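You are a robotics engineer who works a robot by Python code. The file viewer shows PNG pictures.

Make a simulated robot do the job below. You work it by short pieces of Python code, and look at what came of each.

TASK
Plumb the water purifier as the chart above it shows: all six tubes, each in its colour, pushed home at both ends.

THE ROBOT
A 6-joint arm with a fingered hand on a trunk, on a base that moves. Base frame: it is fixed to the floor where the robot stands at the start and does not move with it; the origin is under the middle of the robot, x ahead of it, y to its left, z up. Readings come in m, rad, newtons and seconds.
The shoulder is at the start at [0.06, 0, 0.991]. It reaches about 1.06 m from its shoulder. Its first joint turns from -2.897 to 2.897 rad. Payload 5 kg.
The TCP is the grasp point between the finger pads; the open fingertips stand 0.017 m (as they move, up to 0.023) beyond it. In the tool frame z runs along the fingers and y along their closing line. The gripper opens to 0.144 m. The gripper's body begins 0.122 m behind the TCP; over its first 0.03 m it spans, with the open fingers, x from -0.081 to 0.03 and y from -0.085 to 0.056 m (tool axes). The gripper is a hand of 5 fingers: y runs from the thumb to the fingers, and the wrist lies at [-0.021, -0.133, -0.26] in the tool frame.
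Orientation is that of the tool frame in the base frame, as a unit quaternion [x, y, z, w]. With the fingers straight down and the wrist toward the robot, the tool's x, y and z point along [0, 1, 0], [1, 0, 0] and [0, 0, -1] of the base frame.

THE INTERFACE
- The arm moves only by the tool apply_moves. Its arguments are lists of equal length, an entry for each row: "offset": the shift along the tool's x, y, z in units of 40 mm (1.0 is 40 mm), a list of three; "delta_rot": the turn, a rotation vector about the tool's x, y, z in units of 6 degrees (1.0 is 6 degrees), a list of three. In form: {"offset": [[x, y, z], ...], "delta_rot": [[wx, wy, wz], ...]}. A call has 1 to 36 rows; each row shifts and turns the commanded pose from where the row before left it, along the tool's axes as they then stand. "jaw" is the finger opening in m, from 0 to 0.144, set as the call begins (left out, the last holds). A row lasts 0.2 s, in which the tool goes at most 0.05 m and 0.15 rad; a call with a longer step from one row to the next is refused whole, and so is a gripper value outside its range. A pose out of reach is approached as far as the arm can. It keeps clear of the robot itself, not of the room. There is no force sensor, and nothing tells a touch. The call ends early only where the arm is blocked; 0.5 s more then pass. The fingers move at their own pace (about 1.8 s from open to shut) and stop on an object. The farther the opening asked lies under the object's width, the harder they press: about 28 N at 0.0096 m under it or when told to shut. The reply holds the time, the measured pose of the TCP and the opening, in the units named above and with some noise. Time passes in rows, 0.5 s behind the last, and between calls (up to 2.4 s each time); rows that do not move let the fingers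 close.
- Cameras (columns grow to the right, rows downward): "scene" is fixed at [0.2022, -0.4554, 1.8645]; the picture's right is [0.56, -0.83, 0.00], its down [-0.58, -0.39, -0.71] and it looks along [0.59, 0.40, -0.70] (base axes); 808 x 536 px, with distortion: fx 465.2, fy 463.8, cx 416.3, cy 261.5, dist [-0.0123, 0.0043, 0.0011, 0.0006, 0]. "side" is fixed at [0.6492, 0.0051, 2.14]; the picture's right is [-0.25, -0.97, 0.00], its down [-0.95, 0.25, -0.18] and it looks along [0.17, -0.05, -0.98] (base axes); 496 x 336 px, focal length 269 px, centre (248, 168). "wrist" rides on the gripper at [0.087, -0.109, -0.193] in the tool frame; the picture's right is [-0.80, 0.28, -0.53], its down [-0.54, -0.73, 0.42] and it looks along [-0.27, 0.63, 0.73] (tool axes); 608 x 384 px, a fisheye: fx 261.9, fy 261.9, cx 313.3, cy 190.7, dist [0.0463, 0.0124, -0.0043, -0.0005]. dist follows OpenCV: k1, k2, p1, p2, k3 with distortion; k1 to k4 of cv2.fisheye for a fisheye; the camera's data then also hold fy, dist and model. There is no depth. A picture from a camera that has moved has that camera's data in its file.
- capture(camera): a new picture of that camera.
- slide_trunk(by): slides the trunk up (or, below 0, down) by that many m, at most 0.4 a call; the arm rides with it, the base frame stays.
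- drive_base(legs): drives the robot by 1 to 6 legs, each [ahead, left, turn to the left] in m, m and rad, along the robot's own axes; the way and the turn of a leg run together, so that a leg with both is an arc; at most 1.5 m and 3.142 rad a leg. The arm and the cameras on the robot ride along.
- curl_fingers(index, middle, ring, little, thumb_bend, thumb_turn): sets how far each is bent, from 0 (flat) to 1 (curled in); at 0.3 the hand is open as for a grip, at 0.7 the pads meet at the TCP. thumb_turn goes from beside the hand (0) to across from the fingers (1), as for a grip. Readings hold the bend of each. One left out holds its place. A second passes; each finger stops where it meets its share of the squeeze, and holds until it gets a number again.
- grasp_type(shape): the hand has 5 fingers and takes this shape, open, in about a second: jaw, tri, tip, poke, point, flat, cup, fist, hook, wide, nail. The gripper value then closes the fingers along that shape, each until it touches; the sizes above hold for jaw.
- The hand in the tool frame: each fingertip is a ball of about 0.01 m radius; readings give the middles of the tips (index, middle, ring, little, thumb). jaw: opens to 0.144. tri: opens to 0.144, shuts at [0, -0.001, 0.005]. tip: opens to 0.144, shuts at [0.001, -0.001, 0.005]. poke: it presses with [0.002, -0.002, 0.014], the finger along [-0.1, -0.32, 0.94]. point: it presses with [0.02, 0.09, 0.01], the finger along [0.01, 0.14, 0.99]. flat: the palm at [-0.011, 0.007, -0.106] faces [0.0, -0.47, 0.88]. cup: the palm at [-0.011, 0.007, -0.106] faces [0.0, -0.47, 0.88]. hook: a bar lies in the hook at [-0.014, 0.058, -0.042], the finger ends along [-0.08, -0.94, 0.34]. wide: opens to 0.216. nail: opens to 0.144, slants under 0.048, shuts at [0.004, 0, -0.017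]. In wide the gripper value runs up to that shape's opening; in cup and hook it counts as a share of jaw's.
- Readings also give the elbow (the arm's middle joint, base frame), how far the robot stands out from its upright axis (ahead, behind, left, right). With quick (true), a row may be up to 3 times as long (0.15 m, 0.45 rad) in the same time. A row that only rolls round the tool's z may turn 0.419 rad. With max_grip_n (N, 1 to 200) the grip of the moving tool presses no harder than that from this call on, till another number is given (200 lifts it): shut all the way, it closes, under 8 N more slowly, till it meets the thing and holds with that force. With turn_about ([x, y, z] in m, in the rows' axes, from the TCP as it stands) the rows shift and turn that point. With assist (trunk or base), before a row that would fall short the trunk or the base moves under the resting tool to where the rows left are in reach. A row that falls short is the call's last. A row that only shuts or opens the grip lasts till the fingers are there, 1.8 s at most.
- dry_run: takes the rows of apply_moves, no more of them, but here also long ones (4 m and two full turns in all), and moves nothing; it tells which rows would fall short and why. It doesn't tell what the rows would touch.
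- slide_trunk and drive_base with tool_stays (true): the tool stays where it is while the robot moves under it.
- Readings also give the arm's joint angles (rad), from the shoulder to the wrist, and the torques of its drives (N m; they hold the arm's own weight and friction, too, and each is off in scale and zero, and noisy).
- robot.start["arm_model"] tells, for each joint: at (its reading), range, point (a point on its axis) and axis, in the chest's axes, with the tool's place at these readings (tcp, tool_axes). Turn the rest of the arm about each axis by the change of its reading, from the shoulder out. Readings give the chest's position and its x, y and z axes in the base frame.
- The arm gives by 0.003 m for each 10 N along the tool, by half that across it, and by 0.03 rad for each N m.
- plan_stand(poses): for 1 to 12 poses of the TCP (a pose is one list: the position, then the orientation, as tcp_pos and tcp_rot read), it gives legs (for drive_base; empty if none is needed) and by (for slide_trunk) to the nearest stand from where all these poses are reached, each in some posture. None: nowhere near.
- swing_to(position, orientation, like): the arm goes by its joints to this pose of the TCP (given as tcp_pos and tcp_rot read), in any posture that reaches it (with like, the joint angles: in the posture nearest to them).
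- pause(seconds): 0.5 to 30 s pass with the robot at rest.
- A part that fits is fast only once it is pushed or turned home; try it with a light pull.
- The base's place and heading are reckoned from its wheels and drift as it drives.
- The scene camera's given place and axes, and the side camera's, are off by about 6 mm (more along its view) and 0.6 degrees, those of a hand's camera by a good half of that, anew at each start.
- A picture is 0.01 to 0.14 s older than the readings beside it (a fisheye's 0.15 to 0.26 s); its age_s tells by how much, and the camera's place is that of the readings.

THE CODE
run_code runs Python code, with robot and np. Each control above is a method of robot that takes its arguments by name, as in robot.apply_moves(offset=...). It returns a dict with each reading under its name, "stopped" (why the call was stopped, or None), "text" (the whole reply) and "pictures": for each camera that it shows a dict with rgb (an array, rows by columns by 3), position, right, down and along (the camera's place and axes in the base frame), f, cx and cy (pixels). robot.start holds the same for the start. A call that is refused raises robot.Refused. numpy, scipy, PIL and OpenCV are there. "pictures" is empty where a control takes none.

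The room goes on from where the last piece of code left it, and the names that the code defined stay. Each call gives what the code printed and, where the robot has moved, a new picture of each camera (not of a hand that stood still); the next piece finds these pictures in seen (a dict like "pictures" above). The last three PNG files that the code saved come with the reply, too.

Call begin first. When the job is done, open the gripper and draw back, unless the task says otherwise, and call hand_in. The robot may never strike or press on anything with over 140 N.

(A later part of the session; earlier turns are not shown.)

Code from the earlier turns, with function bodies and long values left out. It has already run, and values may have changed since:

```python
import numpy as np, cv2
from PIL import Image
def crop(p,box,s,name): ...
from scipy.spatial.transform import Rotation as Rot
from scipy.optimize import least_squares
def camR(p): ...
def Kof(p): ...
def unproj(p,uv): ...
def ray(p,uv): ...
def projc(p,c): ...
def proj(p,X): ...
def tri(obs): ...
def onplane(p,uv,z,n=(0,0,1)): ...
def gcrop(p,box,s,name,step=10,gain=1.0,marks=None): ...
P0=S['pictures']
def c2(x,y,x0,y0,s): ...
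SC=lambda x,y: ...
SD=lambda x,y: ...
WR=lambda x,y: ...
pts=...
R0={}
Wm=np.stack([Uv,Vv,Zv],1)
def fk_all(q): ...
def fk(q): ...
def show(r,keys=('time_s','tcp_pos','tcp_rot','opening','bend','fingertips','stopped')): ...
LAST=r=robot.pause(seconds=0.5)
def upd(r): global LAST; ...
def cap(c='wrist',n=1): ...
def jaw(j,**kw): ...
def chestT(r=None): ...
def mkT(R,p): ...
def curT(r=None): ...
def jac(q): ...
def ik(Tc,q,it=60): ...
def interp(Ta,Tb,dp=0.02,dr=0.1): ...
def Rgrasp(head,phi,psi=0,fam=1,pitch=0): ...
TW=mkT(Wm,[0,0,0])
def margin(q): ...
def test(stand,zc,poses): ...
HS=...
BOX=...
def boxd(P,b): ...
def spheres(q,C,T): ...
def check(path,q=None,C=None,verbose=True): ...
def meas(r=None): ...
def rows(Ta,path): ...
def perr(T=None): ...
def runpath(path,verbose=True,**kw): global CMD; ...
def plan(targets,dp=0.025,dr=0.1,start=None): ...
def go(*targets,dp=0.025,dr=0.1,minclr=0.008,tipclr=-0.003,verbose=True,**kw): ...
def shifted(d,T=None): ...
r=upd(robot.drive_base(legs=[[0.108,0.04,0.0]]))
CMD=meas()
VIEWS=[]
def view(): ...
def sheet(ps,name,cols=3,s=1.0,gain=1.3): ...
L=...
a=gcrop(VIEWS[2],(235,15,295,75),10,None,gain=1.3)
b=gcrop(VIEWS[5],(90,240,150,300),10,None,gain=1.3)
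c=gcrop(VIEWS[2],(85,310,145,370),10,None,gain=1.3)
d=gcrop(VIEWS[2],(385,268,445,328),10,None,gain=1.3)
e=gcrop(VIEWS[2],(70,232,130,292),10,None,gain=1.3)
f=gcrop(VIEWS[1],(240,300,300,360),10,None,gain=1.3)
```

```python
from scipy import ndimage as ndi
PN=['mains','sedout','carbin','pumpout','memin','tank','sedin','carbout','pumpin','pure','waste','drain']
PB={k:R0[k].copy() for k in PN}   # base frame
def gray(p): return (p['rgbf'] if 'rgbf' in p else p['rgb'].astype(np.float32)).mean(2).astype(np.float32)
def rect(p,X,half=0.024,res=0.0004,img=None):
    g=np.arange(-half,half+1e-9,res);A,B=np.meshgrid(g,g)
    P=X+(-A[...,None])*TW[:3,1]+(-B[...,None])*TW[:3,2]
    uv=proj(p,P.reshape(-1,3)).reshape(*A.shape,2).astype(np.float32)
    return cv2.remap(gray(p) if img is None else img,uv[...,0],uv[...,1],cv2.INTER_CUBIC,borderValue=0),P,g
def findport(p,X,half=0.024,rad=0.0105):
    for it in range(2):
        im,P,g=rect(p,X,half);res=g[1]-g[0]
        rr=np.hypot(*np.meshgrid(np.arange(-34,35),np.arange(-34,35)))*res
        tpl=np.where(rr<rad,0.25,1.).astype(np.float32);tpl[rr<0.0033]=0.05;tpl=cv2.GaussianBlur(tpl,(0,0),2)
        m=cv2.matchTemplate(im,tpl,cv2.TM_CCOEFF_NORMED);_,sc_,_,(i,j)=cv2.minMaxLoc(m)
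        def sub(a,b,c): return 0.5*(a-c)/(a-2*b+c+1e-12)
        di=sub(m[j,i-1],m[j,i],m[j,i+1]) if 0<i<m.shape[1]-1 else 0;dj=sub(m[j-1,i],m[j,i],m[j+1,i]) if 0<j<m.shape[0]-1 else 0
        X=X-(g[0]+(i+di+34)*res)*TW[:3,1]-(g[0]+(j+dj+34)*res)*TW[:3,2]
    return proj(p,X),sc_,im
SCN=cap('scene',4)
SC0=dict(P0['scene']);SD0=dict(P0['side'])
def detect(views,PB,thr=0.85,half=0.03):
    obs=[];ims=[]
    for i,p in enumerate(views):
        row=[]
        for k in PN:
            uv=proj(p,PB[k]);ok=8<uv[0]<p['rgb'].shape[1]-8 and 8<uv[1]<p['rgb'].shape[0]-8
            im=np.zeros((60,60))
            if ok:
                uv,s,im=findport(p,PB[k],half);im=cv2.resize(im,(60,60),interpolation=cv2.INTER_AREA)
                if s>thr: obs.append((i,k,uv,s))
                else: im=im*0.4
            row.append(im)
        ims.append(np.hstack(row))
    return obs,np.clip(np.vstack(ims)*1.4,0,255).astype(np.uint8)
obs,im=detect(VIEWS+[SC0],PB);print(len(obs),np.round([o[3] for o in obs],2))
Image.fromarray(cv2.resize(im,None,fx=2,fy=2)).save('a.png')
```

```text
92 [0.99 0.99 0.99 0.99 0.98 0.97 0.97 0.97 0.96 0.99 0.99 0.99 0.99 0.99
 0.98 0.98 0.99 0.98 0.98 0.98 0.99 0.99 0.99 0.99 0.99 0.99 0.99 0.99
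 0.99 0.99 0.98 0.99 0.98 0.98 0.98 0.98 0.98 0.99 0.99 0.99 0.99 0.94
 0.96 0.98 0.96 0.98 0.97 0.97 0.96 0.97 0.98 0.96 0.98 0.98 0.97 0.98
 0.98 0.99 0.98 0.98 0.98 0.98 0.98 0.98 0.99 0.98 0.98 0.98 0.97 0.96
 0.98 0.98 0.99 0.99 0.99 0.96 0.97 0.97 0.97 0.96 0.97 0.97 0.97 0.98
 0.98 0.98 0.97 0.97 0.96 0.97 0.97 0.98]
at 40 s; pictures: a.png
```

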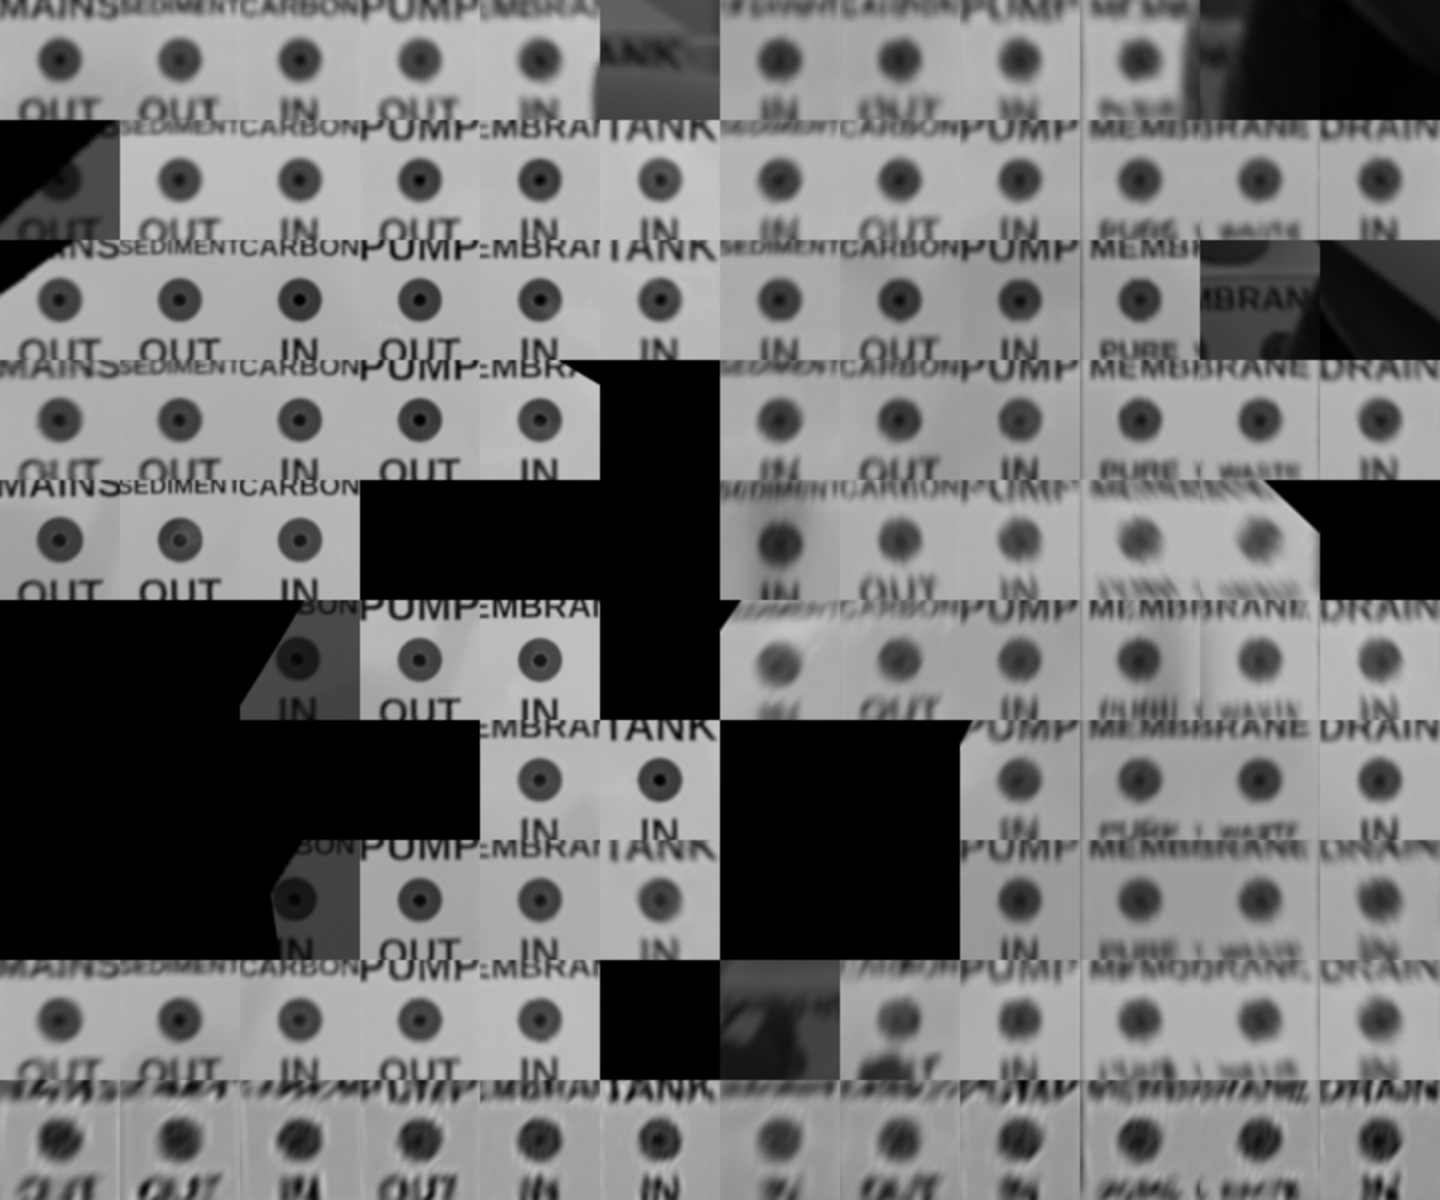

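```python
def camT(p): 
    R=camR(p);U_,_,Vt=np.linalg.svd(R);return mkT(U_@Vt,p['position'])
def withT(p,T):
    q=dict(p);q['position']=T[:3,3].copy();q['right'],q['down'],q['along']=T[:3,0].copy(),T[:3,1].copy(),T[:3,2].copy();return q
def dT(x): return mkT(Rot.from_rotvec(x[3:6]).as_matrix(),x[:3])
HE=[np.linalg.inv(curT(p['r']))@camT(p) for p in VIEWS]
for h in HE: print(np.round(h[:3,3],4),np.round(Rot.from_matrix(h[:3,:3]).as_rotvec(),4))
def ba(views,obs,sp=0.0005,sr=0.001,verbose=True):
    n=len(views);X0=np.array([PB[k] for k in PN])
    def unpack(x): return x[:6],x[6:42].reshape(12,3)+X0,x[42:].reshape(n,6)
    byv=[[o for o in obs if o[0]==i and o[3]>0.95] for i in range(n)]
    def res(x,full=True):
        he,X,dv=unpack(x);r=[]
        for i,p in enumerate(views):
            if not byv[i]: continue
            q=withT(p,camT(p)@dT(he)@dT(dv[i]))
            r.append(((proj(q,X[[PN.index(o[1]) for o in byv[i]]])-np.array([o[2] for o in byv[i]]))/0.15).ravel())
        if not full: return r
        return np.concatenate(r+[he[:3]/0.004,he[3:]/0.007,(dv[:,:3]/sp).ravel(),(dv[:,3:]/sr).ravel()])
    s=least_squares(res,np.zeros(42+6*n),x_scale=0.001,loss='soft_l1',f_scale=2)
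    he,X,dv=unpack(s.x);cov=np.linalg.inv(s.jac.T@s.jac)
    if verbose:
        print('he mm/deg',np.round(he[:3]*1000,2),np.round(np.degrees(he[3:]),3),'sd',np.round(np.sqrt(np.diag(cov))[:6]*1000,2))
        print('rms px',[round(float(np.sqrt(np.mean(r**2))*0.15),2) for r in res(s.x,False)])
        print(np.round(np.c_[dv[:,:3]*1000,np.degrees(dv[:,3:])],2))
    return he,X,dv
he,X,dv=ba(VIEWS,obs)
print(np.round(X@Wm*1000,1))
he,X,dv=ba(VIEWS,obs,0.002,0.004)
print(np.round(X@Wm*1000,1))
```

```text
[ 0.0881 -0.1087 -0.1933] [-0.6132  0.7992  2.486 ]
[ 0.0882 -0.1094 -0.1926] [-0.6122  0.8003  2.4832]
[ 0.0869 -0.1068 -0.1924] [-0.6119  0.8038  2.4831]
[ 0.0876 -0.1087 -0.1934] [-0.6148  0.8     2.4824]
[ 0.0866 -0.1089 -0.1923] [-0.6116  0.8001  2.4792]
[ 0.0866 -0.1084 -0.1919] [-0.6102  0.8029  2.4838]
[ 0.0855 -0.11   -0.1928] [-0.6119  0.7991  2.4847]
[ 0.0865 -0.1094 -0.1929] [-0.6113  0.8001  2.4816]
[ 0.0877 -0.1088 -0.1954] [-0.6115  0.7974  2.4801]
he mm/deg [-0.02 -0.3   0.78] [-0.171  0.016  0.143] sd [0.48 0.41 0.82 0.93 0.98 1.49]
rms px [0.07, 0.04, 0.04, 0.05, 0.04, 0.12, 0.05, 0.04, 0.09]
[[-0.07 -0.19  0.03  0.06  0.03 -0.06]
 [ 0.86 -0.2  -0.32  0.03  0.03  0.02]
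 [-0.29  0.85 -1.02 -0.03 -0.02 -0.07]
 [-0.23  0.02  0.68 -0.02 -0.06  0.  ]
 [-0.16 -0.69  0.4   0.    0.01  0.04]
 [ 0.38  0.42 -1.4  -0.12 -0.02 -0.  ]
 [ 0.06 -0.49 -0.06  0.09  0.01 -0.03]
 [-0.44 -0.    0.15  0.   -0.02  0.03]
 [ 0.07  0.36  1.3  -0.04  0.03  0.08]]
[[ 915.3  416.8 1074.3]
 [ 915.6  341.9 1074.2]
 [ 915.6  266.7 1074.4]
 [ 915.8  191.9 1074.5]
 [ 915.9   94.3 1074.6]
 [ 916.3   -7.3 1074.5]
 [ 915.9  342.2  924.3]
 [ 915.8  267.   924.7]
 [ 915.9  192.1  925. ]
 [ 916.2  118.4  924.9]
 [ 916.4   70.5  925. ]
 [ 916.7   -7.2  925. ]]
he mm/deg [-0.04 -0.06  0.32] [-0.139  0.021  0.097] sd [1.29 1.16 2.31 2.32 2.28 3.88]
rms px [0.05, 0.04, 0.03, 0.04, 0.03, 0.11, 0.03, 0.04, 0.08]
[[-0.42  0.24  0.02  0.11  0.07 -0.06]
 [ 1.   -0.43 -0.36  0.02  0.02  0.01]
 [-0.3   0.62 -1.07 -0.05 -0.03 -0.08]
 [-0.2  -0.13  0.78 -0.05 -0.09 -0.01]
 [-0.37 -0.63  0.73 -0.    0.07  0.04]
 [ 0.63  0.31 -1.37 -0.15 -0.05 -0.01]
 [-0.13 -0.34 -0.26  0.14  0.03 -0.04]
 [-0.28 -0.1   0.18  0.   -0.03  0.08]
 [ 0.08  0.44  1.42 -0.07  0.03  0.09]]
[[ 915.   417.2 1074.5]
 [ 915.3  342.1 1074.5]
 [ 915.5  267.1 1074.6]
 [ 915.6  192.1 1074.8]
 [ 915.7   94.5 1075. ]
 [ 916.2   -7.1 1075. ]
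 [ 915.5  342.3  924.7]
 [ 915.6  267.2  925. ]
 [ 915.8  192.3  925.2]
 [ 916.2  118.5  925.1]
 [ 916.4   70.7  925.2]
 [ 916.7   -7.2  925.1]]
at 40 s; pictures: none, as the robot has not moved
```

```python
he,X,dv=ba(VIEWS,obs,0.0008,0.0012,verbose=False)
Xw=X@Wm
nomv=np.array([.417,.342,.267,.192,.0945,-.007,.342,.267,.192,.1183,.0705,-.007]);nomz=np.array([1.075]*6+[.925]*6)
NOM=np.c_[np.full(12,.916),nomv,nomz]
def f(x): return ((NOM@dT(x)[:3,:3].T+x[:3])-Xw).ravel()
s=least_squares(lambda y:f(np.r_[y[:3],0,0,y[3]]),np.zeros(4));x=np.r_[s.x[:3],0,0,s.x[3]]
print(x,np.round(f(x).reshape(12,3)*1000,2).T)
TW=mkT(Wm,[0,0,0])@dT(x);TWi=np.linalg.inv(TW)
CMD=np.linalg.inv(dT(x))@CMD
PORT={k:NOM[i] for i,k in enumerate(PN)}
toB=lambda P:np.asarray(P)@TW[:3,:3].T+TW[:3,3]
toW=lambda P:np.asarray(P)@TWi[:3,:3].T+TWi[:3,3]
PB={k:toB(PORT[k]) for k in PN}
HEc=dT(he)
def mean_T(Ts): return mkT(Rot.from_matrix([T[:3,:3] for T in Ts]).mean().as_matrix(),np.mean([T[:3,3] for T in Ts],0))
TC=mean_T(HE)@HEc   # camera in the tool frame
print(np.round(TC,4))
def locate(p,verbose=False,sp=0.0008,sr=0.0012):
    # wrist picture -> picture with its pose in the room frame, refined on the port discs
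    q=withT(p,camT(p)@HEc);o,_=detect([q],PB,thr=0.955,half=0.02)
    T=TWi@camT(q)
    if len(o):
        Xs=np.array([PORT[k[1]] for k in o]);uv=np.array([k[2] for k in o])
        s=least_squares(lambda x:np.r_[((proj(withT(p,T@dT(x)),Xs)-uv)/0.12).ravel(),x[:3]/sp,x[3:]/sr],np.zeros(6),x_scale=0.001,loss='soft_l1',f_scale=2)
        T=T@dT(s.x)
        if verbose: print('locate n',len(o),'corr mm',np.round(s.x[:3]*1000,1),'deg',np.round(np.degrees(s.x[3:]),2),'rms',round(float(np.sqrt(np.mean((s.fun[:-6]*0.12)**2))),2))
    w=withT(p,T);w['nports']=len(o);return w
VW=[locate(p,True) for p in VIEWS]
DIM=dict(L=0.030,rb=0.008,ls=0.015,rs=0.0032)
def silhouette(p,c,a,D=None,parts='all'):
    D=D or DIM;L,rb,ls,rs=D['L'],D['rb'],D['ls'],D['rs']
    w=c-p['position'];w/=np.linalg.norm(w);n=np.cross(a,w);n/=np.linalg.norm(n);m=np.cross(a,n)
    pa=a-w*(a@w)
    if m@pa<0:m=-m
    P=[];N=[];tag=[]
    for sg in (1,-1):
        for s in np.linspace(-L/2+.003,L/2-.003,9):P.append(c+a*s+sg*rb*n);N.append(sg*n);tag.append('b')
        for s in np.linspace(L/2+.002,L/2+ls-.0015,7):P.append(c+a*s+sg*rs*n);N.append(sg*n);tag.append('s')
        for t in (0.55,0.7,0.8):
            e=sg*t*n+np.sqrt(1-t*t)*m;P.append(c+a*L/2+rb*e);N.append(a);tag.append('f')
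            e=sg*t*n-np.sqrt(1-t*t)*m;P.append(c-a*L/2+rb*e);N.append(-a);tag.append('k')
    for t in (-.4,-.2,0,.2,.4):
        P.append(c+a*(L/2+ls)+rs*(t*n+np.sqrt(1-t*t)*m));N.append(a);tag.append('t')
    P=np.array(P);N=np.array(N);tag=np.array(tag)
    vis=np.ones(len(P),bool)
    if a@w>0:
        hid=rb*abs(a@w)/max(np.linalg.norm(pa),1e-6);vis&=~((tag=='s')&((P-c)@a<L/2+hid+0.001))
    uv=proj(p,P);nn=proj(p,P+N*0.0005)-uv;nn/=np.linalg.norm(nn,axis=1)[:,None]
    return uv,nn,tag,vis,P
def outline(p,c,a,D=None):
    D=D or DIM;L,rb,ls,rs=D['L'],D['rb'],D['ls'],D['rs']
    n=np.cross(a,[0.3,0.2,0.9]);n/=np.linalg.norm(n);m=np.cross(a,n);t=np.linspace(0,2*np.pi,24)[:,None];e=np.cos(t)*n+np.sin(t)*m
    return [cv2.convexHull(proj(p,np.vstack([c+a*s0+r*e,c+a*s1+r*e])).astype(np.float32))[:,0] for s0,s1,r in ((-L/2,L/2,rb),(L/2,L/2+ls,rs))]
def edges(p,uv,nn,R=3.0,dark=None):
    if '_ch' not in p:
        f=(p['rgbf'] if 'rgbf' in p else p['rgb']).astype(np.float32);p['_ch']=[f[...,i].copy() for i in range(3)]
    t=np.arange(-R-1,R+1.01,0.25);xy=(uv[:,None,:]+t[None,:,None]*nn[:,None,:]).astype(np.float32)
    pr=np.stack([cv2.remap(ch,xy[...,0],xy[...,1],cv2.INTER_CUBIC,borderMode=cv2.BORDER_REPLICATE) for ch in p['_ch']],-1)
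    g=np.linalg.norm(pr[:,4:]-pr[:,:-4],axis=-1);tt=t[2:-2]
    gw=g*np.exp(-0.5*(tt/R)**2);i=np.clip(np.argmax(gw,1),1,len(tt)-2);k=np.arange(len(uv))
    a_,b_,c_=g[k,i-1],g[k,i],g[k,i+1];den=a_-2*b_+c_;d=np.where(den<-1e-6,0.5*(a_-c_)/np.minimum(den,-1e-6),0)
    w=np.clip(b_/20,0,1)*(b_>5)*(np.abs(d)<1.01)
    if dark is not None: w=w*(pr.max(-1).min(1)>dark)
    return uv+nn*(tt[i]+0.25*np.clip(d,-1,1))[:,None],w
def avec(h,e): return np.array([np.cos(e)*np.cos(h),np.cos(e)*np.sin(h),np.sin(e)])
def fitplug(ps,c,a,prior=None,dims=False,Rs=(3,2,1.5,1.2),dark=None,verbose=True,sc0=0.02,sa0=0.5):
    c0=np.array(c,float);a0=np.array(a,float)/np.linalg.norm(a);n1=np.cross(a0,[0.11,0.07,1]);n1/=np.linalg.norm(n1);n2=np.cross(a0,n1)
    keys=['L','rb','ls','rs']
    def un(x):
        a=a0+x[3]*n1+x[4]*n2;D=dict(DIM)
        if dims:
            for i,k in enumerate(keys):D[k]+=x[5+i]
        return c0+x[:3],a/np.linalg.norm(a),D
    x=np.zeros(9 if dims else 5)
    for R in Rs:
        c,a,D=un(x);E=[]
        for p in ps:
            uv,nn,tag,vis,_=silhouette(p,c,a,D);e,w=edges(p,uv,nn,R,dark);E.append((e,nn,w*vis*p.get('wt',1)))
        def res(x):
            c,a,D=un(x);r=[((silhouette(p,c,a,D)[0]-e)*nn).sum(1)*w/0.3 for p,(e,nn,w) in zip(ps,E)]
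            return np.concatenate(r+[x[:3]/sc0,x[3:5]/sa0]+([prior(c,a)] if prior else []))
        s=least_squares(res,x,x_scale=np.r_[[.001]*3,.03,.03,[.001]*4][:len(x)],loss='cauchy',f_scale=1.5);x=s.x
    c,a,D=un(x);n=sum((w>0).sum() for _,_,w in E)
    if verbose: print('c',np.round(c*1000,1),'head %.1f elev %.1f'%(np.degrees(np.arctan2(a[1],a[0])),np.degrees(np.arcsin(a[2]))),'n',n,'cost/n %.2f'%(s.cost/max(n,1)),{k:round(v*1000,2) for k,v in D.items()} if dims else '')
    return c,a,D
def pview(p,c,a,half=30,s=8,gain=1.3,draw=True,marks=None,ctr=None,step=10):
    u,v=proj(p,c+a*0.008) if ctr is None else ctr;x0,y0=int(u-half),int(v-half)
    im=gcrop(p,(x0,y0,x0+2*half,y0+2*half),s,None,gain=gain,marks=marks,step=step)
    if draw:
        for h in outline(p,c,a): cv2.polylines(im,[np.round(((h-[x0,y0]+0.5)*s-0.5)*16).astype(np.int32)],True,(0,255,0),1,cv2.LINE_AA,4)
    return im
def grid(ims,name,cols=4):
    H=max(i.shape[0] for i in ims);W=max(i.shape[1] for i in ims)
    ims=[np.pad(i,((0,H-i.shape[0]),(0,W-i.shape[1]),(0,0))) for i in ims]
    cols=min(cols,len(ims))
    while len(ims)%cols: ims.append(ims[0]*0)
    Image.fromarray(np.vstack([np.hstack(ims[i:i+cols]) for i in range(0,len(ims),cols)])).save(name)
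c,e=tri([(VW[2],(100.3,261.5)),(VW[1],(57,191.5)),(VW[3],(224.5,341)),(VW[0],(187,206.5))]);print(c,e)
c,a,D=fitplug([VW[i] for i in (0,1,2,3)],c,avec(np.radians(85),0),dims=True)
ims=[pview(VW[i],c,a,22,9) for i in (0,1,2,3)]
c,e=tri([(VW[1],(262.5,330.5)),(VW[4],(482,71.5)),(VW[8],(495,98))]);print(c,e)
c,a,D=fitplug([VW[i] for i in (1,4,8)],c,avec(np.radians(-90),0),dims=True)
ims+=[pview(VW[i],c,a,22,9) for i in (1,4,8)]
grid(ims,'a.png')
```

```text
[ 0.0004965  -0.00284855 -0.00035761  0.          0.          0.00302531] [[ 0.06 -0.02  0.17  0.15  0.28  0.12 -0.26 -0.06  0.03 -0.1  -0.14 -0.23]
 [ 0.13  0.04  0.12 -0.02  0.07  0.29 -0.25 -0.1  -0.24 -0.17 -0.11  0.24]
 [ 0.28  0.33  0.17  0.13 -0.02  0.11  0.24 -0.09 -0.39 -0.21 -0.29 -0.25]]
[[-0.7973 -0.54   -0.2698  0.0871]
 [ 0.2821 -0.7284  0.6244 -0.1082]
 [-0.5337  0.4217  0.7331 -0.1926]
 [ 0.      0.      0.      1.    ]]
locate n 9 corr mm [-0.2 -0.6 -0.3] deg [ 0.01  0.06 -0.07] rms 0.09
locate n 11 corr mm [ 0.9 -0.7 -0.8] deg [-0.06  0.04  0.01] rms 0.11
locate n 10 corr mm [-0.2  0.3 -1.4] deg [-0.14 -0.04 -0.09] rms 0.15
locate n 11 corr mm [-0.5 -0.2  0.4] deg [-0.08 -0.02  0.03] rms 0.14
locate n 8 corr mm [-0.7 -0.7  0.3] deg [-0.01  0.14  0.07] rms 0.09
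locate n 8 corr mm [-0.1  0.4 -1.6] deg [-0.13  0.12  0.01] rms 0.12
locate n 6 corr mm [-0.7 -0.  -0.3] deg [ 0.2   0.16 -0.06] rms 0.13
locate n 7 corr mm [-1.3 -0.2  0.1] deg [-0.01  0.1  -0.03] rms 0.1
locate n 10 corr mm [-0.5  0.5  1.1] deg [-0.04  0.12  0.11] rms 0.08
[0.80709105 0.40973745 0.86133288] [array([ 0.7, -0.2]), array([ 0.2, -0.3]), array([-0.3,  0.6]), array([-0.1,  0.2])]
c [808.  411.9 858.8] head 84.2 elev -3.1 n 168 cost/n 0.13 {'L': np.float64(25.58), 'rb': np.float64(7.3), 'ls': np.float64(14.59), 'rs': np.float64(2.49)}
[0.63825823 0.04052975 0.86130498] [array([0.1, 0.2]), array([-0.3, -0.5]), array([0.2, 0.5])]
c [638.9  40.5 858.1] head -93.1 elev -0.4 n 125 cost/n 0.27 {'L': np.float64(25.13), 'rb': np.float64(7.07), 'ls': np.float64(13.94), 'rs': np.float64(2.4)}
at 40 s; pictures: a.png
```

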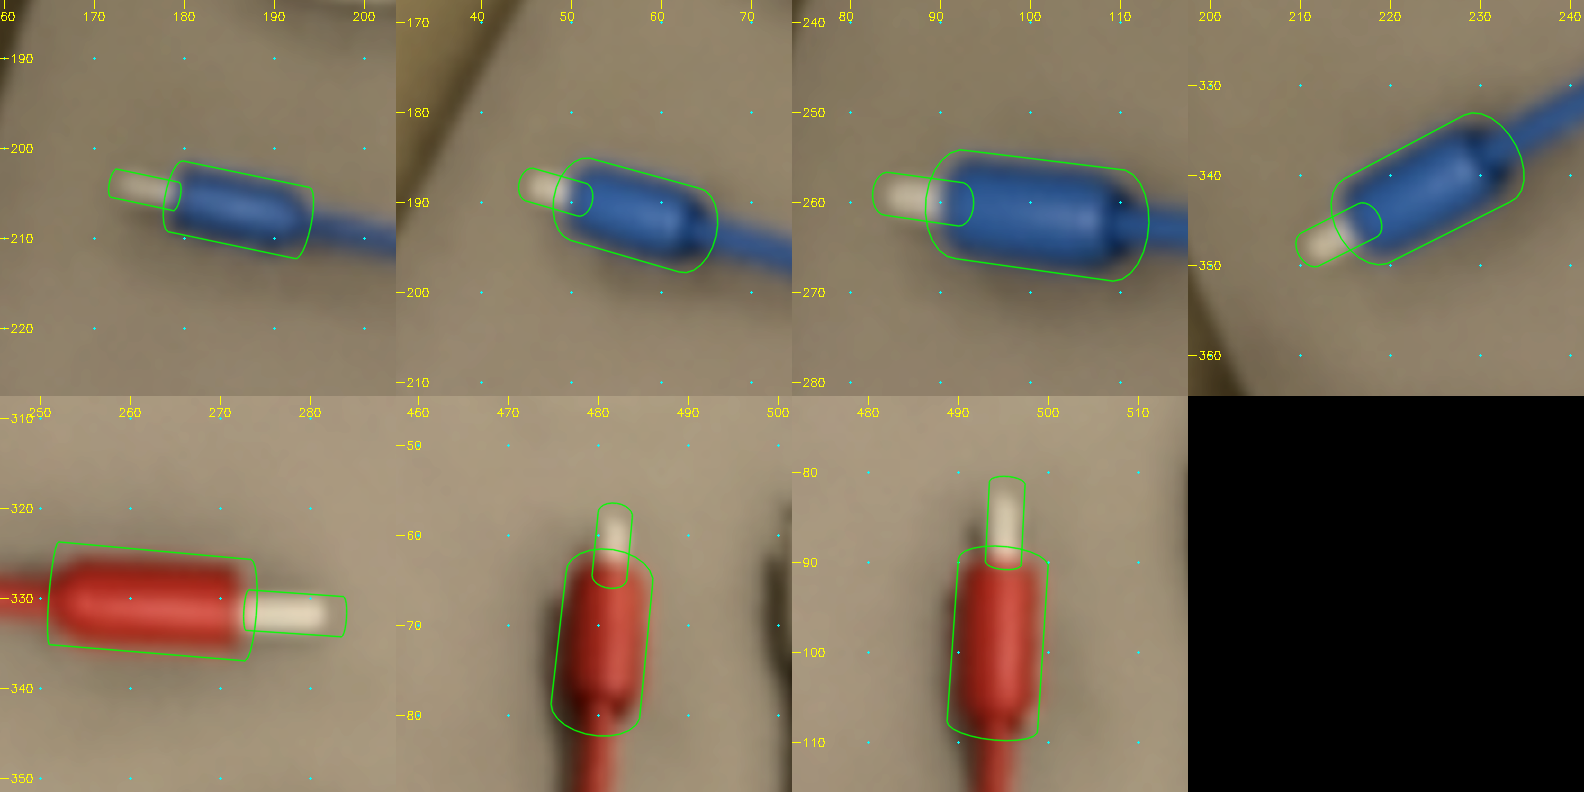

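```python
DIM=dict(L=0.0258,rb=0.0073,ls=0.014,rs=0.0025)
# hand mask for the wrist camera: pixels that stay the same over all views
G=np.stack([gray(p) for p in VIEWS]);
HP=np.array([(303,222),(330,180),(378,135),(390,118),(430,120),(608,235),(608,384),(500,384),(440,300),(432,275),(360,316),(330,314),(282,296),(282,262),(328,256),(332,238),(312,238)],np.int32)
HM=np.zeros((384,608),np.uint8);cv2.fillPoly(HM,[HP],1);yy,xx=np.mgrid[:384,:608];HM[np.hypot(xx-313,yy-191)>300]=1
def free(p,c,m=14):
    u,v=proj(p,c)
    return m<u<608-m and m<v<384-m and HM[int(v)-m:int(v)+m,int(u)-m:int(u)+m].sum()==0
PL={};ims=[]
off=np.array([808,411.9,858.8])/1000-toW(R0['blL']);offR=np.array([638.9,40.5,858.1])/1000-toW(R0['rdR'])
for k in ['w1L','blL','w2L','rdL','w3L','w4L','w1R','blR','w2R','rdR','w3R','w4R']:
    c=toW(R0[k])+(off if k[-1]=='L' else offR);c[2]=0.858
    other=toW(R0[k[:-1]+('R' if k[-1]=='L' else 'L')]);a=toW(R0[k])-other;a[2]=0
    ps=[p for p in VW if free(p,c)]
    print(k,len(ps),end=' ');c,a,_=fitplug(ps,c,a,Rs=(4,3,2,1.5,1.2),prior=lambda c,a:np.array([a[2]/0.02]))
    PL[k]=(c,a);p=min(ps,key=lambda p:np.linalg.norm(p['position']-c));ims.append(pview(p,c,a,22,6))
grid(ims,'a.png',6)
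```

```text
w1L 4 c [875.5 400.9 860.4] head 81.4 elev -6.4 n 132 cost/n 0.39 
blL 4 c [808.1 412.1 858.6] head 84.7 elev -1.9 n 172 cost/n 0.16 
w2L 3 c [714.  371.4 858.9] head 92.5 elev -4.3 n 110 cost/n 0.31 
rdL 1 c [644.2 402.3 846.7] head 90.4 elev -0.1 n 46 cost/n 0.08 
w3L 1 c [591.8 371.4 859.3] head 90.4 elev -3.4 n 43 cost/n 0.26 
w4L 1 c [553.4 329.8 861. ] head 88.1 elev -7.3 n 46 cost/n 0.33 
w1R 4 c [841.3  44.  858.8] head -94.5 elev -2.1 n 155 cost/n 0.36 
blR 3 c [784.   54.3 857.6] head -94.8 elev 0.5 n 125 cost/n 0.16 
w2R 2 c [737.9  12.5 859.7] head -88.3 elev -6.3 n 69 cost/n 0.44 
rdR 3 c [639.1  40.9 858.1] head -93.7 elev -0.6 n 114 cost/n 0.28 
w3R 3 c [593.3  12.1 858.6] head -91.7 elev -1.1 n 112 cost/n 0.33 
w4R 4 c [544.4 -30.3 857.6] head -92.9 elev -1.1 n 125 cost/n 0.40
at 40 s; pictures: a.png
```

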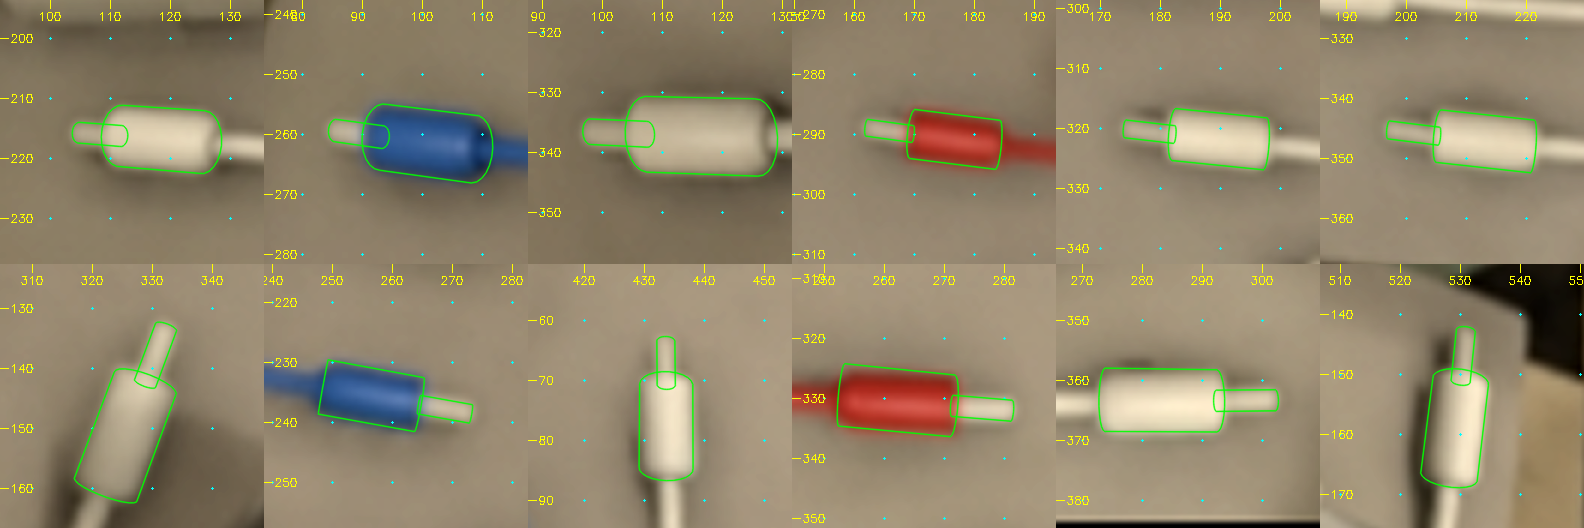

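```python
ZP=0.8578
flat=lambda c,a:np.array([a[2]/0.003,(c[2]-ZP)/0.0001])
for k,(c,a) in PL.items():
    c=c.copy();a=a.copy();ps=[p for p in VW if free(p,c)]
    if len(ps)==1:c=onplane(ps[0],proj(ps[0],c),ZP)
    c[2]=ZP;a[2]=0
    PL[k]=fitplug(ps,c,a,prior=flat,verbose=False)[:2]
def inroom(p): return withT(p,TWi@camT(p))
s0=inroom(SC0)
oS=[(PORT[o[1]],o[2]) for o in obs if o[0]==9]
man={k:pts[k][0][1] for k in PL}
def calib(p,ob):
    Xs=np.array([o[0] for o in ob]);uv=np.array([o[1] for o in ob]);T=camT(p)
    s=least_squares(lambda x:np.r_[((proj(withT(p,T@dT(x)),Xs)-uv)/0.2).ravel(),x[:3]/0.01,x[3:]/0.015],np.zeros(6),x_scale=0.001,loss='soft_l1')
    print(np.round(s.x,4),'rms',np.sqrt(np.mean((s.fun[:-6]*.2)**2)));return T@dT(s.x)
TS=calib(s0,oS+[(PL[k][0],man[k]) for k in PL]);s1=withT(s0,TS)
ob2=[(PL[k][0],proj(s1,fitplug([s1],*PL[k],prior=flat,Rs=(2,1.5,1.2),verbose=False)[0])) for k in PL]
TS=calib(s0,oS+ob2);s1=withT(s0,TS)
d0=inroom(SD0);TD=calib(d0,[(PL[k][0],pts[k][1][1]) for k in PL]+[(PORT[k],pts[k][1][1]) for k in PN]);d1=withT(d0,TD)
def capS(n=3): return withT(cap('scene',n),TS)
def capD(n=3): return withT(cap('side',n),TD)
def capW(n=3,verbose=False): return locate(cap('wrist',n),verbose)
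grid([pview(s1,*PL[k],13,10) for k in PL],'a.png',6)
for k in ['tableNL','baseFR','baseFL','tankTopFR','mainsTopFL']: print(k,np.round(tri([(s1,pts[k][0][1]),(d1,pts[k][1][1])])[0],4))
print('counter',np.round(tri([(s1,(395,500)),(d1,(313,249))])[0],3),np.round(tri([(s1,(594,337)),(d1,(316,121))])[0],3))
print('floor/wall',[np.round(onplane(s1,uv,0.0),3) for uv in [(305,466),(332,448),(280,484),(354,432)]])
print({k:(np.round(c,4),round(np.degrees(np.arctan2(a[1],a[0])),1)) for k,(c,a) in PL.items()}, TS[:3,3])
```

```text
[-0.0093 -0.0028  0.0102 -0.0078 -0.0006  0.0031] rms 0.24755765726320014
[-0.0043  0.0015  0.0079 -0.0039 -0.0048  0.0032] rms 0.20185166398266835
[-0.0007  0.0031  0.0038  0.0021 -0.0022 -0.0029] rms 0.18272975028597757
tableNL [0.5182 0.4739 0.8452]
baseFR [ 0.9129 -0.0567  0.8848]
baseFL [0.9167 0.4608 0.8756]
tankTopFR [ 0.9106 -0.0378  1.1295]
mainsTopFL [0.9145 0.4485 1.1108]
counter [ 0.49  -0.088  0.894] [ 1.085 -0.093  0.923]
floor/wall [array([0.43 , 0.491, 0.   ]), array([0.551, 0.487, 0.   ]), array([0.321, 0.49 , 0.   ]), array([0.657, 0.489, 0.   ])]
{'w1L': (array([0.8766, 0.4014, 0.8578]), np.float64(82.7)), 'blL': (array([0.8084, 0.4123, 0.8578]), np.float64(85.3)), 'w2L': (array([0.7142, 0.3714, 0.8578]), np.float64(93.6)), 'rdL': (array([0.6421, 0.3998, 0.8578]), np.float64(90.5)), 'w3L': (array([0.5918, 0.3716, 0.8578]), np.float64(90.5)), 'w4L': (array([0.5534, 0.3301, 0.8578]), np.float64(88.2)), 'w1R': (array([0.8417, 0.0438, 0.8578]), np.float64(-95.6)), 'blR': (array([0.784 , 0.0543, 0.8578]), np.float64(-94.7)), 'w2R': (array([0.7375, 0.0128, 0.8578]), np.float64(-87.4)), 'rdR': (array([0.6391, 0.0409, 0.8578]), np.float64(-93.6)), 'w3R': (array([0.593 , 0.0118, 0.8578]), np.float64(-91.2)), 'w4R': (array([ 0.5445, -0.0299,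  0.8578]), np.float64(-92.7))} [ 0.32957385 -0.36368001  1.85820401]
at 40 s; pictures: a.png
```

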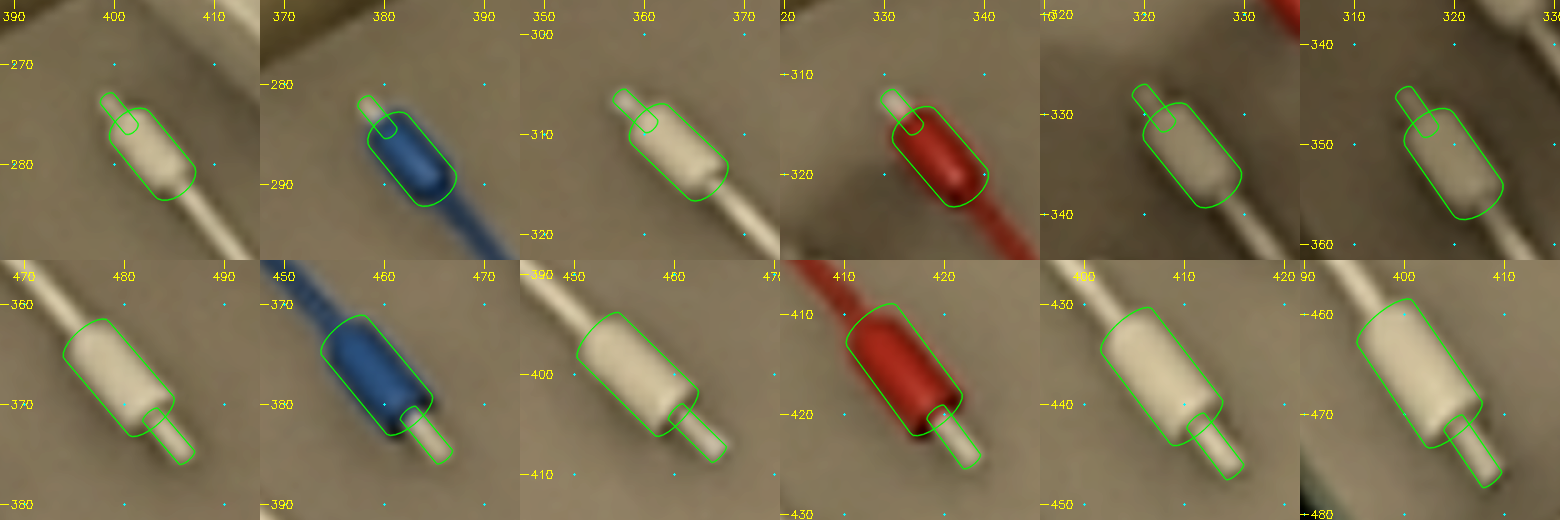

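```python
TCi=np.linalg.inv(TC)
def vtool(p): return camT(p)@TCi
def verr(p,T=None):
    T=CMD if T is None else T;M=vtool(p)
    return np.round((M[:3,3]-T[:3,3])*1000,1),np.round(np.degrees(Rot.from_matrix(M[:3,:3]@T[:3,:3].T).as_rotvec()),2)
go(mkT(Rgrasp(0,35,30),[0.85,0.22,0.97]))
B=CMD.copy()
for d in [(0,0,0),(0,1,0),(0,2,0),(0,3,0),(0,2,0),(0,1,0),(0,0,0),(0,0,1),(0,0,2),(0,0,0),(3,0,0),(6,0,0),(9,0,0)]:
    go(shifted(np.array(d)/1000,B),verbose=False);p=capW(1)
    print(d,'vis',*verr(p,B),'read',*perr(B),p['nports'],LAST['chest position'])
```

```text
at [0.8495 0.2201 0.9712] err mm/deg [-0.5  0.1  1.2] [ 0.27  0.02 -0.18] open 0.0356
(0, 0, 0) vis [1.6 1.1 0.4] [ 0.17  0.15 -0.3 ] read [ 2.   0.7 -0.2] [ 0.12  0.15 -0.17] 9 [0.1097, 0.0413, 0.9906]
(0, 1, 0) vis [1.7 1.2 0.4] [ 0.18  0.15 -0.32] read [1.4 2.1 0.3] [ 0.13  0.04 -0.19] 9 [0.1096, 0.0414, 0.9907]
(0, 2, 0) vis [1.3 2.9 0.4] [ 0.18  0.14 -0.31] read [ 1.5  3.5 -0.3] [ 0.2  -0.06 -0.34] 9 [0.1097, 0.0414, 0.9907]
(0, 3, 0) vis [1.1 4.1 0.5] [ 0.2   0.14 -0.32] read [-0.4  5.8  1.3] [ 0.13  0.04 -0.19] 9 [0.1096, 0.0414, 0.9907]
(0, 2, 0) vis [0.2 4.7 0.9] [ 0.17  0.13 -0.28] read [-0.5  3.7  2.3] [ 0.13  0.04 -0.19] 8 [0.1096, 0.0413, 0.9907]
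(0, 1, 0) vis [0.2 3.3 1. ] [ 0.19  0.15 -0.32] read [1.  3.9 0.6] [ 0.16  0.07 -0.3 ] 9 [0.1096, 0.0413, 0.9907]
(0, 0, 0) vis [0.3 2.4 1.2] [ 0.2   0.13 -0.29] read [0.1 2.3 0.8] [ 0.12  0.15 -0.17] 9 [0.1097, 0.0413, 0.9907]
(0, 0, 1) vis [1.  1.8 1.1] [ 0.18  0.14 -0.29] read [1.9 1.4 1.1] [ 0.2  -0.06 -0.34] 8 [0.1096, 0.0413, 0.9907]
(0, 0, 2) vis [0.6 1.9 2.4] [ 0.19  0.12 -0.3 ] read [0.6 3.1 3.4] [ 0.2  -0.06 -0.34] 8 [0.1096, 0.0413, 0.9907]
(0, 0, 0) vis [0.7 1.4 2.3] [ 0.17  0.13 -0.28] read [-0.7  0.4  0.5] [ 0.2  -0.06 -0.34] 8 [0.1097, 0.0413, 0.9907]
(3, 0, 0) vis [ 3.8  1.  -0.1] [ 0.16  0.25 -0.29] read [ 3.5  1.2 -0.2] [ 0.22  0.08 -0.42] 9 [0.1096, 0.0413, 0.9907]
(6, 0, 0) vis [4.2 0.8 0.7] [ 0.17  0.15 -0.28] read [ 8.1 -0.1  1.2] [ 0.26  0.19 -0.24] 8 [0.1098, 0.0416, 0.9906]
(9, 0, 0) vis [7.4 0.9 0.9] [ 0.16  0.11 -0.31] read [9.7 1.2 0.9] [ 0.22  0.08 -0.42] 8 [0.1098, 0.0416, 0.9907]
at 49 s; pictures: scene, wrist, side
```

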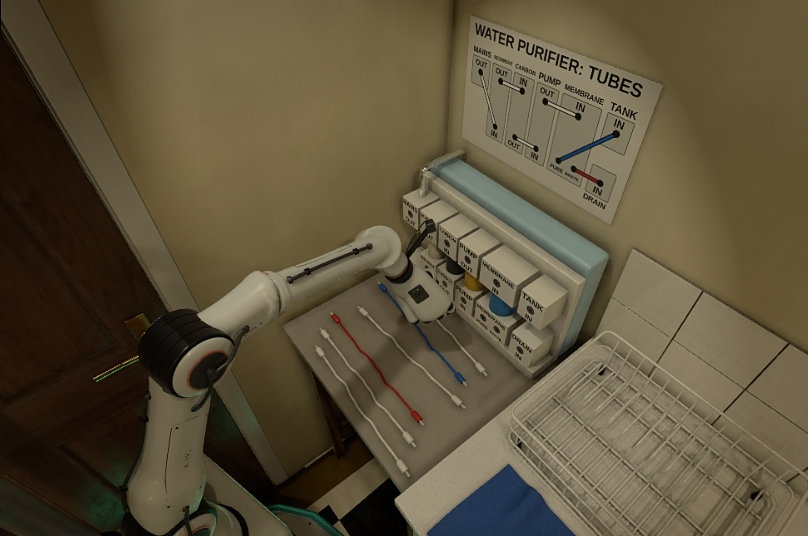

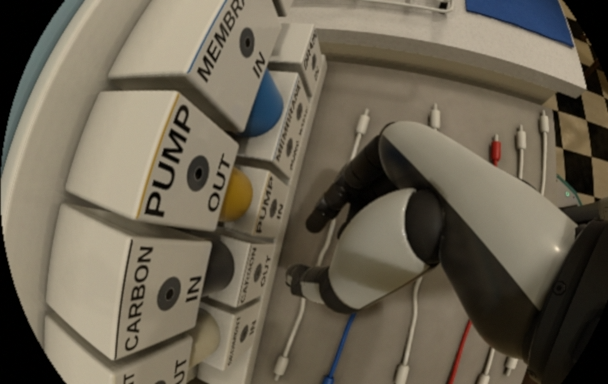

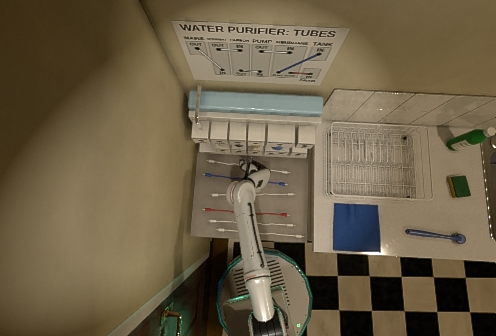

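```python
HS[3]=[.005,.053,-.045,.012];HS[5,1]=.046;HS[6,1]=.044;HS[7,1]=.035
BOX['pur']=([.916,-.06,0],[1.2,.462,1.115]);BOX['table']=([.52,-.08,0],[1.2,.5,.8503])
def look(n=2,wait=0.5):
    if wait: upd(robot.pause(seconds=wait))
    return capW(n)
def servo(T,tol=0.0006,it=4,gain=0.9,rot=True,verbose=True,**kw):
    # bring the seen tool pose to T
    for i in range(it+1):
        p=look(1);M=vtool(p);e=T[:3,3]-M[:3,3];rv=Rot.from_matrix(T[:3,:3]@M[:3,:3].T).as_rotvec()
        if np.linalg.norm(e)<tol or i==it or np.linalg.norm(e)>0.012: break
        N=shifted(e*gain)
        if rot and np.linalg.norm(rv)>0.01: N[:3,:3]=Rot.from_rotvec(rv*0.8).as_matrix()@N[:3,:3]
        go(N,verbose=False,**kw)
    if verbose: print('servo',i,'left mm',np.round(e*1000,1),'deg',np.round(np.degrees(rv),2),'ports',p['nports'],'cmd-T',np.round((CMD[:3,3]-T[:3,3])*1000,1))
    return p
def hd(a): return np.degrees(np.arctan2(a[1],a[0]))
PIN=np.array([0.0008,-0.0005,0.005])   # pinch middle in the tool frame
def Tpinch(R,c): return mkT(R,np.array(c)-R@PIN)
c,a=PL['w1R'];Rg=Rgrasp(hd(-a),0)
Tg=Tpinch(Rg,[c[0],c[1],0.861])
L=[mkT(Rgrasp(20,25,20),[0.79,0.15,0.99]),mkT(Rg,[0.79,0.08,0.96]),shifted([0,0,0.035],Tg)]
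check(plan(L+[Tg]))
go(*L,jaw=0.032,minclr=0.004)
p=servo(shifted([0,0,0.035],Tg),minclr=0.004)
print(LAST['fingertips'],LAST['opening'])
M=vtool(p);tips=np.array(LAST['fingertips'])[[0,4]]@M[:3,:3].T+M[:3,3]
grid([pview(p,c,a,50,7,marks=proj(p,tips)),pview(capS(),c,a,50,7,marks=proj(s1,tips))],'a.png')
```

```text
{'err': np.float64(0.0), 'margin': np.float64(0.83), 'maxdq': np.float64(0.14), 'minq6': np.float64(0.47), 'q': array([ 0.41,  0.44,  1.65, -0.11,  0.47, -0.13]), 'tips': (0.0007, 'itip', 'table', 24), 'body': (0.0086, 'iPIP', 'pur', 24)}
at [0.8438 0.0453 0.9021] err mm/deg [1.6 2.4 1.1] [ 0.32  0.03 -0.28] open 0.0289
servo 2 left mm [ 0.4  0.3 -0. ] deg [-0.3  -0.03  0.13] ports 5 cmd-T [-0.8 -3.5 -0.4]
[[0.0, 0.0258, 0.0068], [-0.0123, -0.0058, -0.0667], [-0.035, -0.0099, -0.0791], [-0.0516, -0.0105, -0.0882], [0.0001, -0.0284, 0.0036]] 0.0289
at 57 s; pictures: scene, wrist, side, a.png
```

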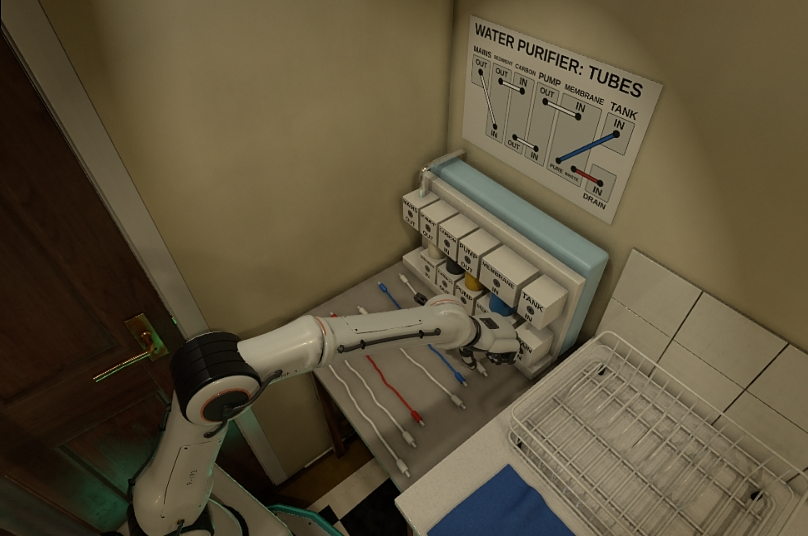

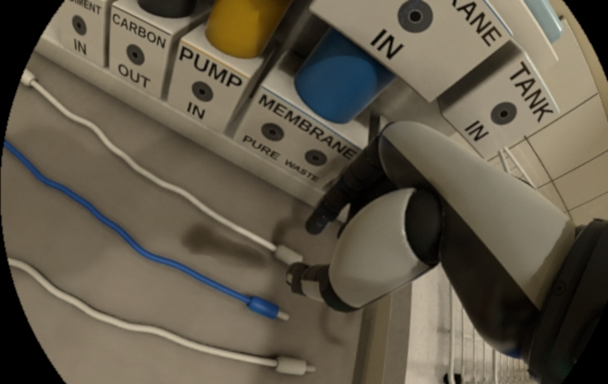

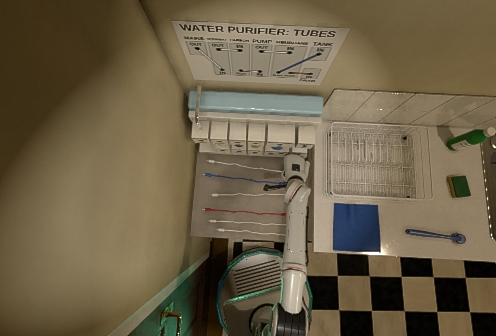

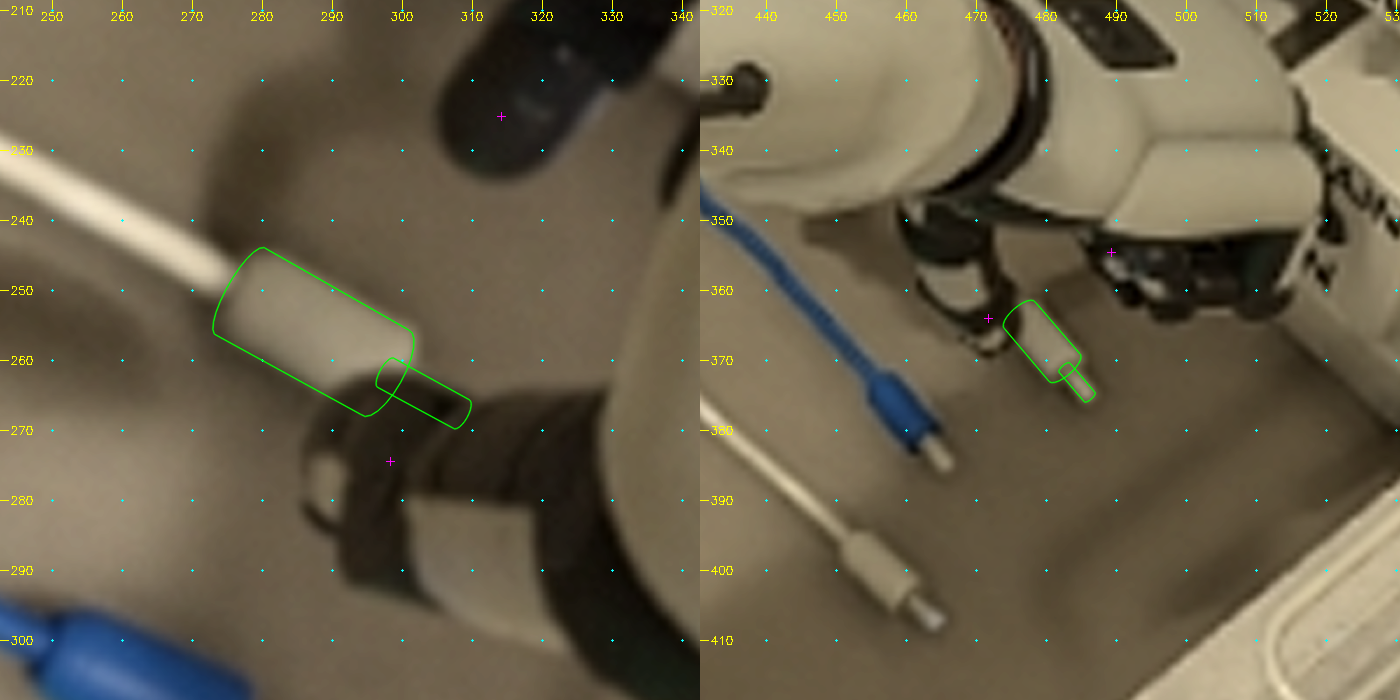

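```python
go(shifted([0,0,-0.028]),dp=0.01,minclr=0.004)
p=servo(shifted([0,0,0.006],Tg),minclr=0.004,it=2)
go(shifted([0,0,-0.0055]),dp=0.003,minclr=0.004)
p=look();print('vis',verr(p,Tg),LAST['fingertips'][0],LAST['fingertips'][4],LAST['joint torques'])
im1=pview(p,c,a,40,7)
r=jaw(0.0,max_grip_n=15);print(r['opening'],r['fingertips'][0],r['fingertips'][4],r['bend'],r['joint torques'])
p=look();print('vis',verr(p,Tg))
grid([im1,pview(p,c,a,40,7),pview(capS(),c,a,28,10)],'a.png')
```

```text
at [0.8415 0.0414 0.8726] err mm/deg [ 0.1  2.  -0. ] [ 0.32  0.03 -0.28] open 0.0289
servo 1 left mm [ 0.2 -0.1  0.1] deg [-0.22 -0.02  0.18] ports 4 cmd-T [-0.4 -3.2 -0.3]
at [0.8423 0.0412 0.8675] err mm/deg [0.5 1.5 1.3] [ 0.18 -0.14 -0.18] open 0.0319
vis (array([-1.2, -0.2,  2.4]), array([ 0.27,  0.12, -0.2 ])) [0.001, 0.0245, 0.0049] [-0.0009, -0.0271, 0.0042] [0.18, -26.26, -1.46, -15.17, 0.03, -1.66, 0.04]
0.0179 [0.0007, 0.0205, 0.0058] [-0.0004, -0.0197, 0.0039] [0.62, 0.93, 0.95, 0.96, 0.65, 1.0] [0.33, -26.1, -1.6, -13.14, 0.06, -1.13, -0.18]
vis (array([-0.1, -0.8,  3.5]), array([ 0.2 , -0.21, -0.16]))
at 63 s; pictures: scene, wrist, side, a.png
```

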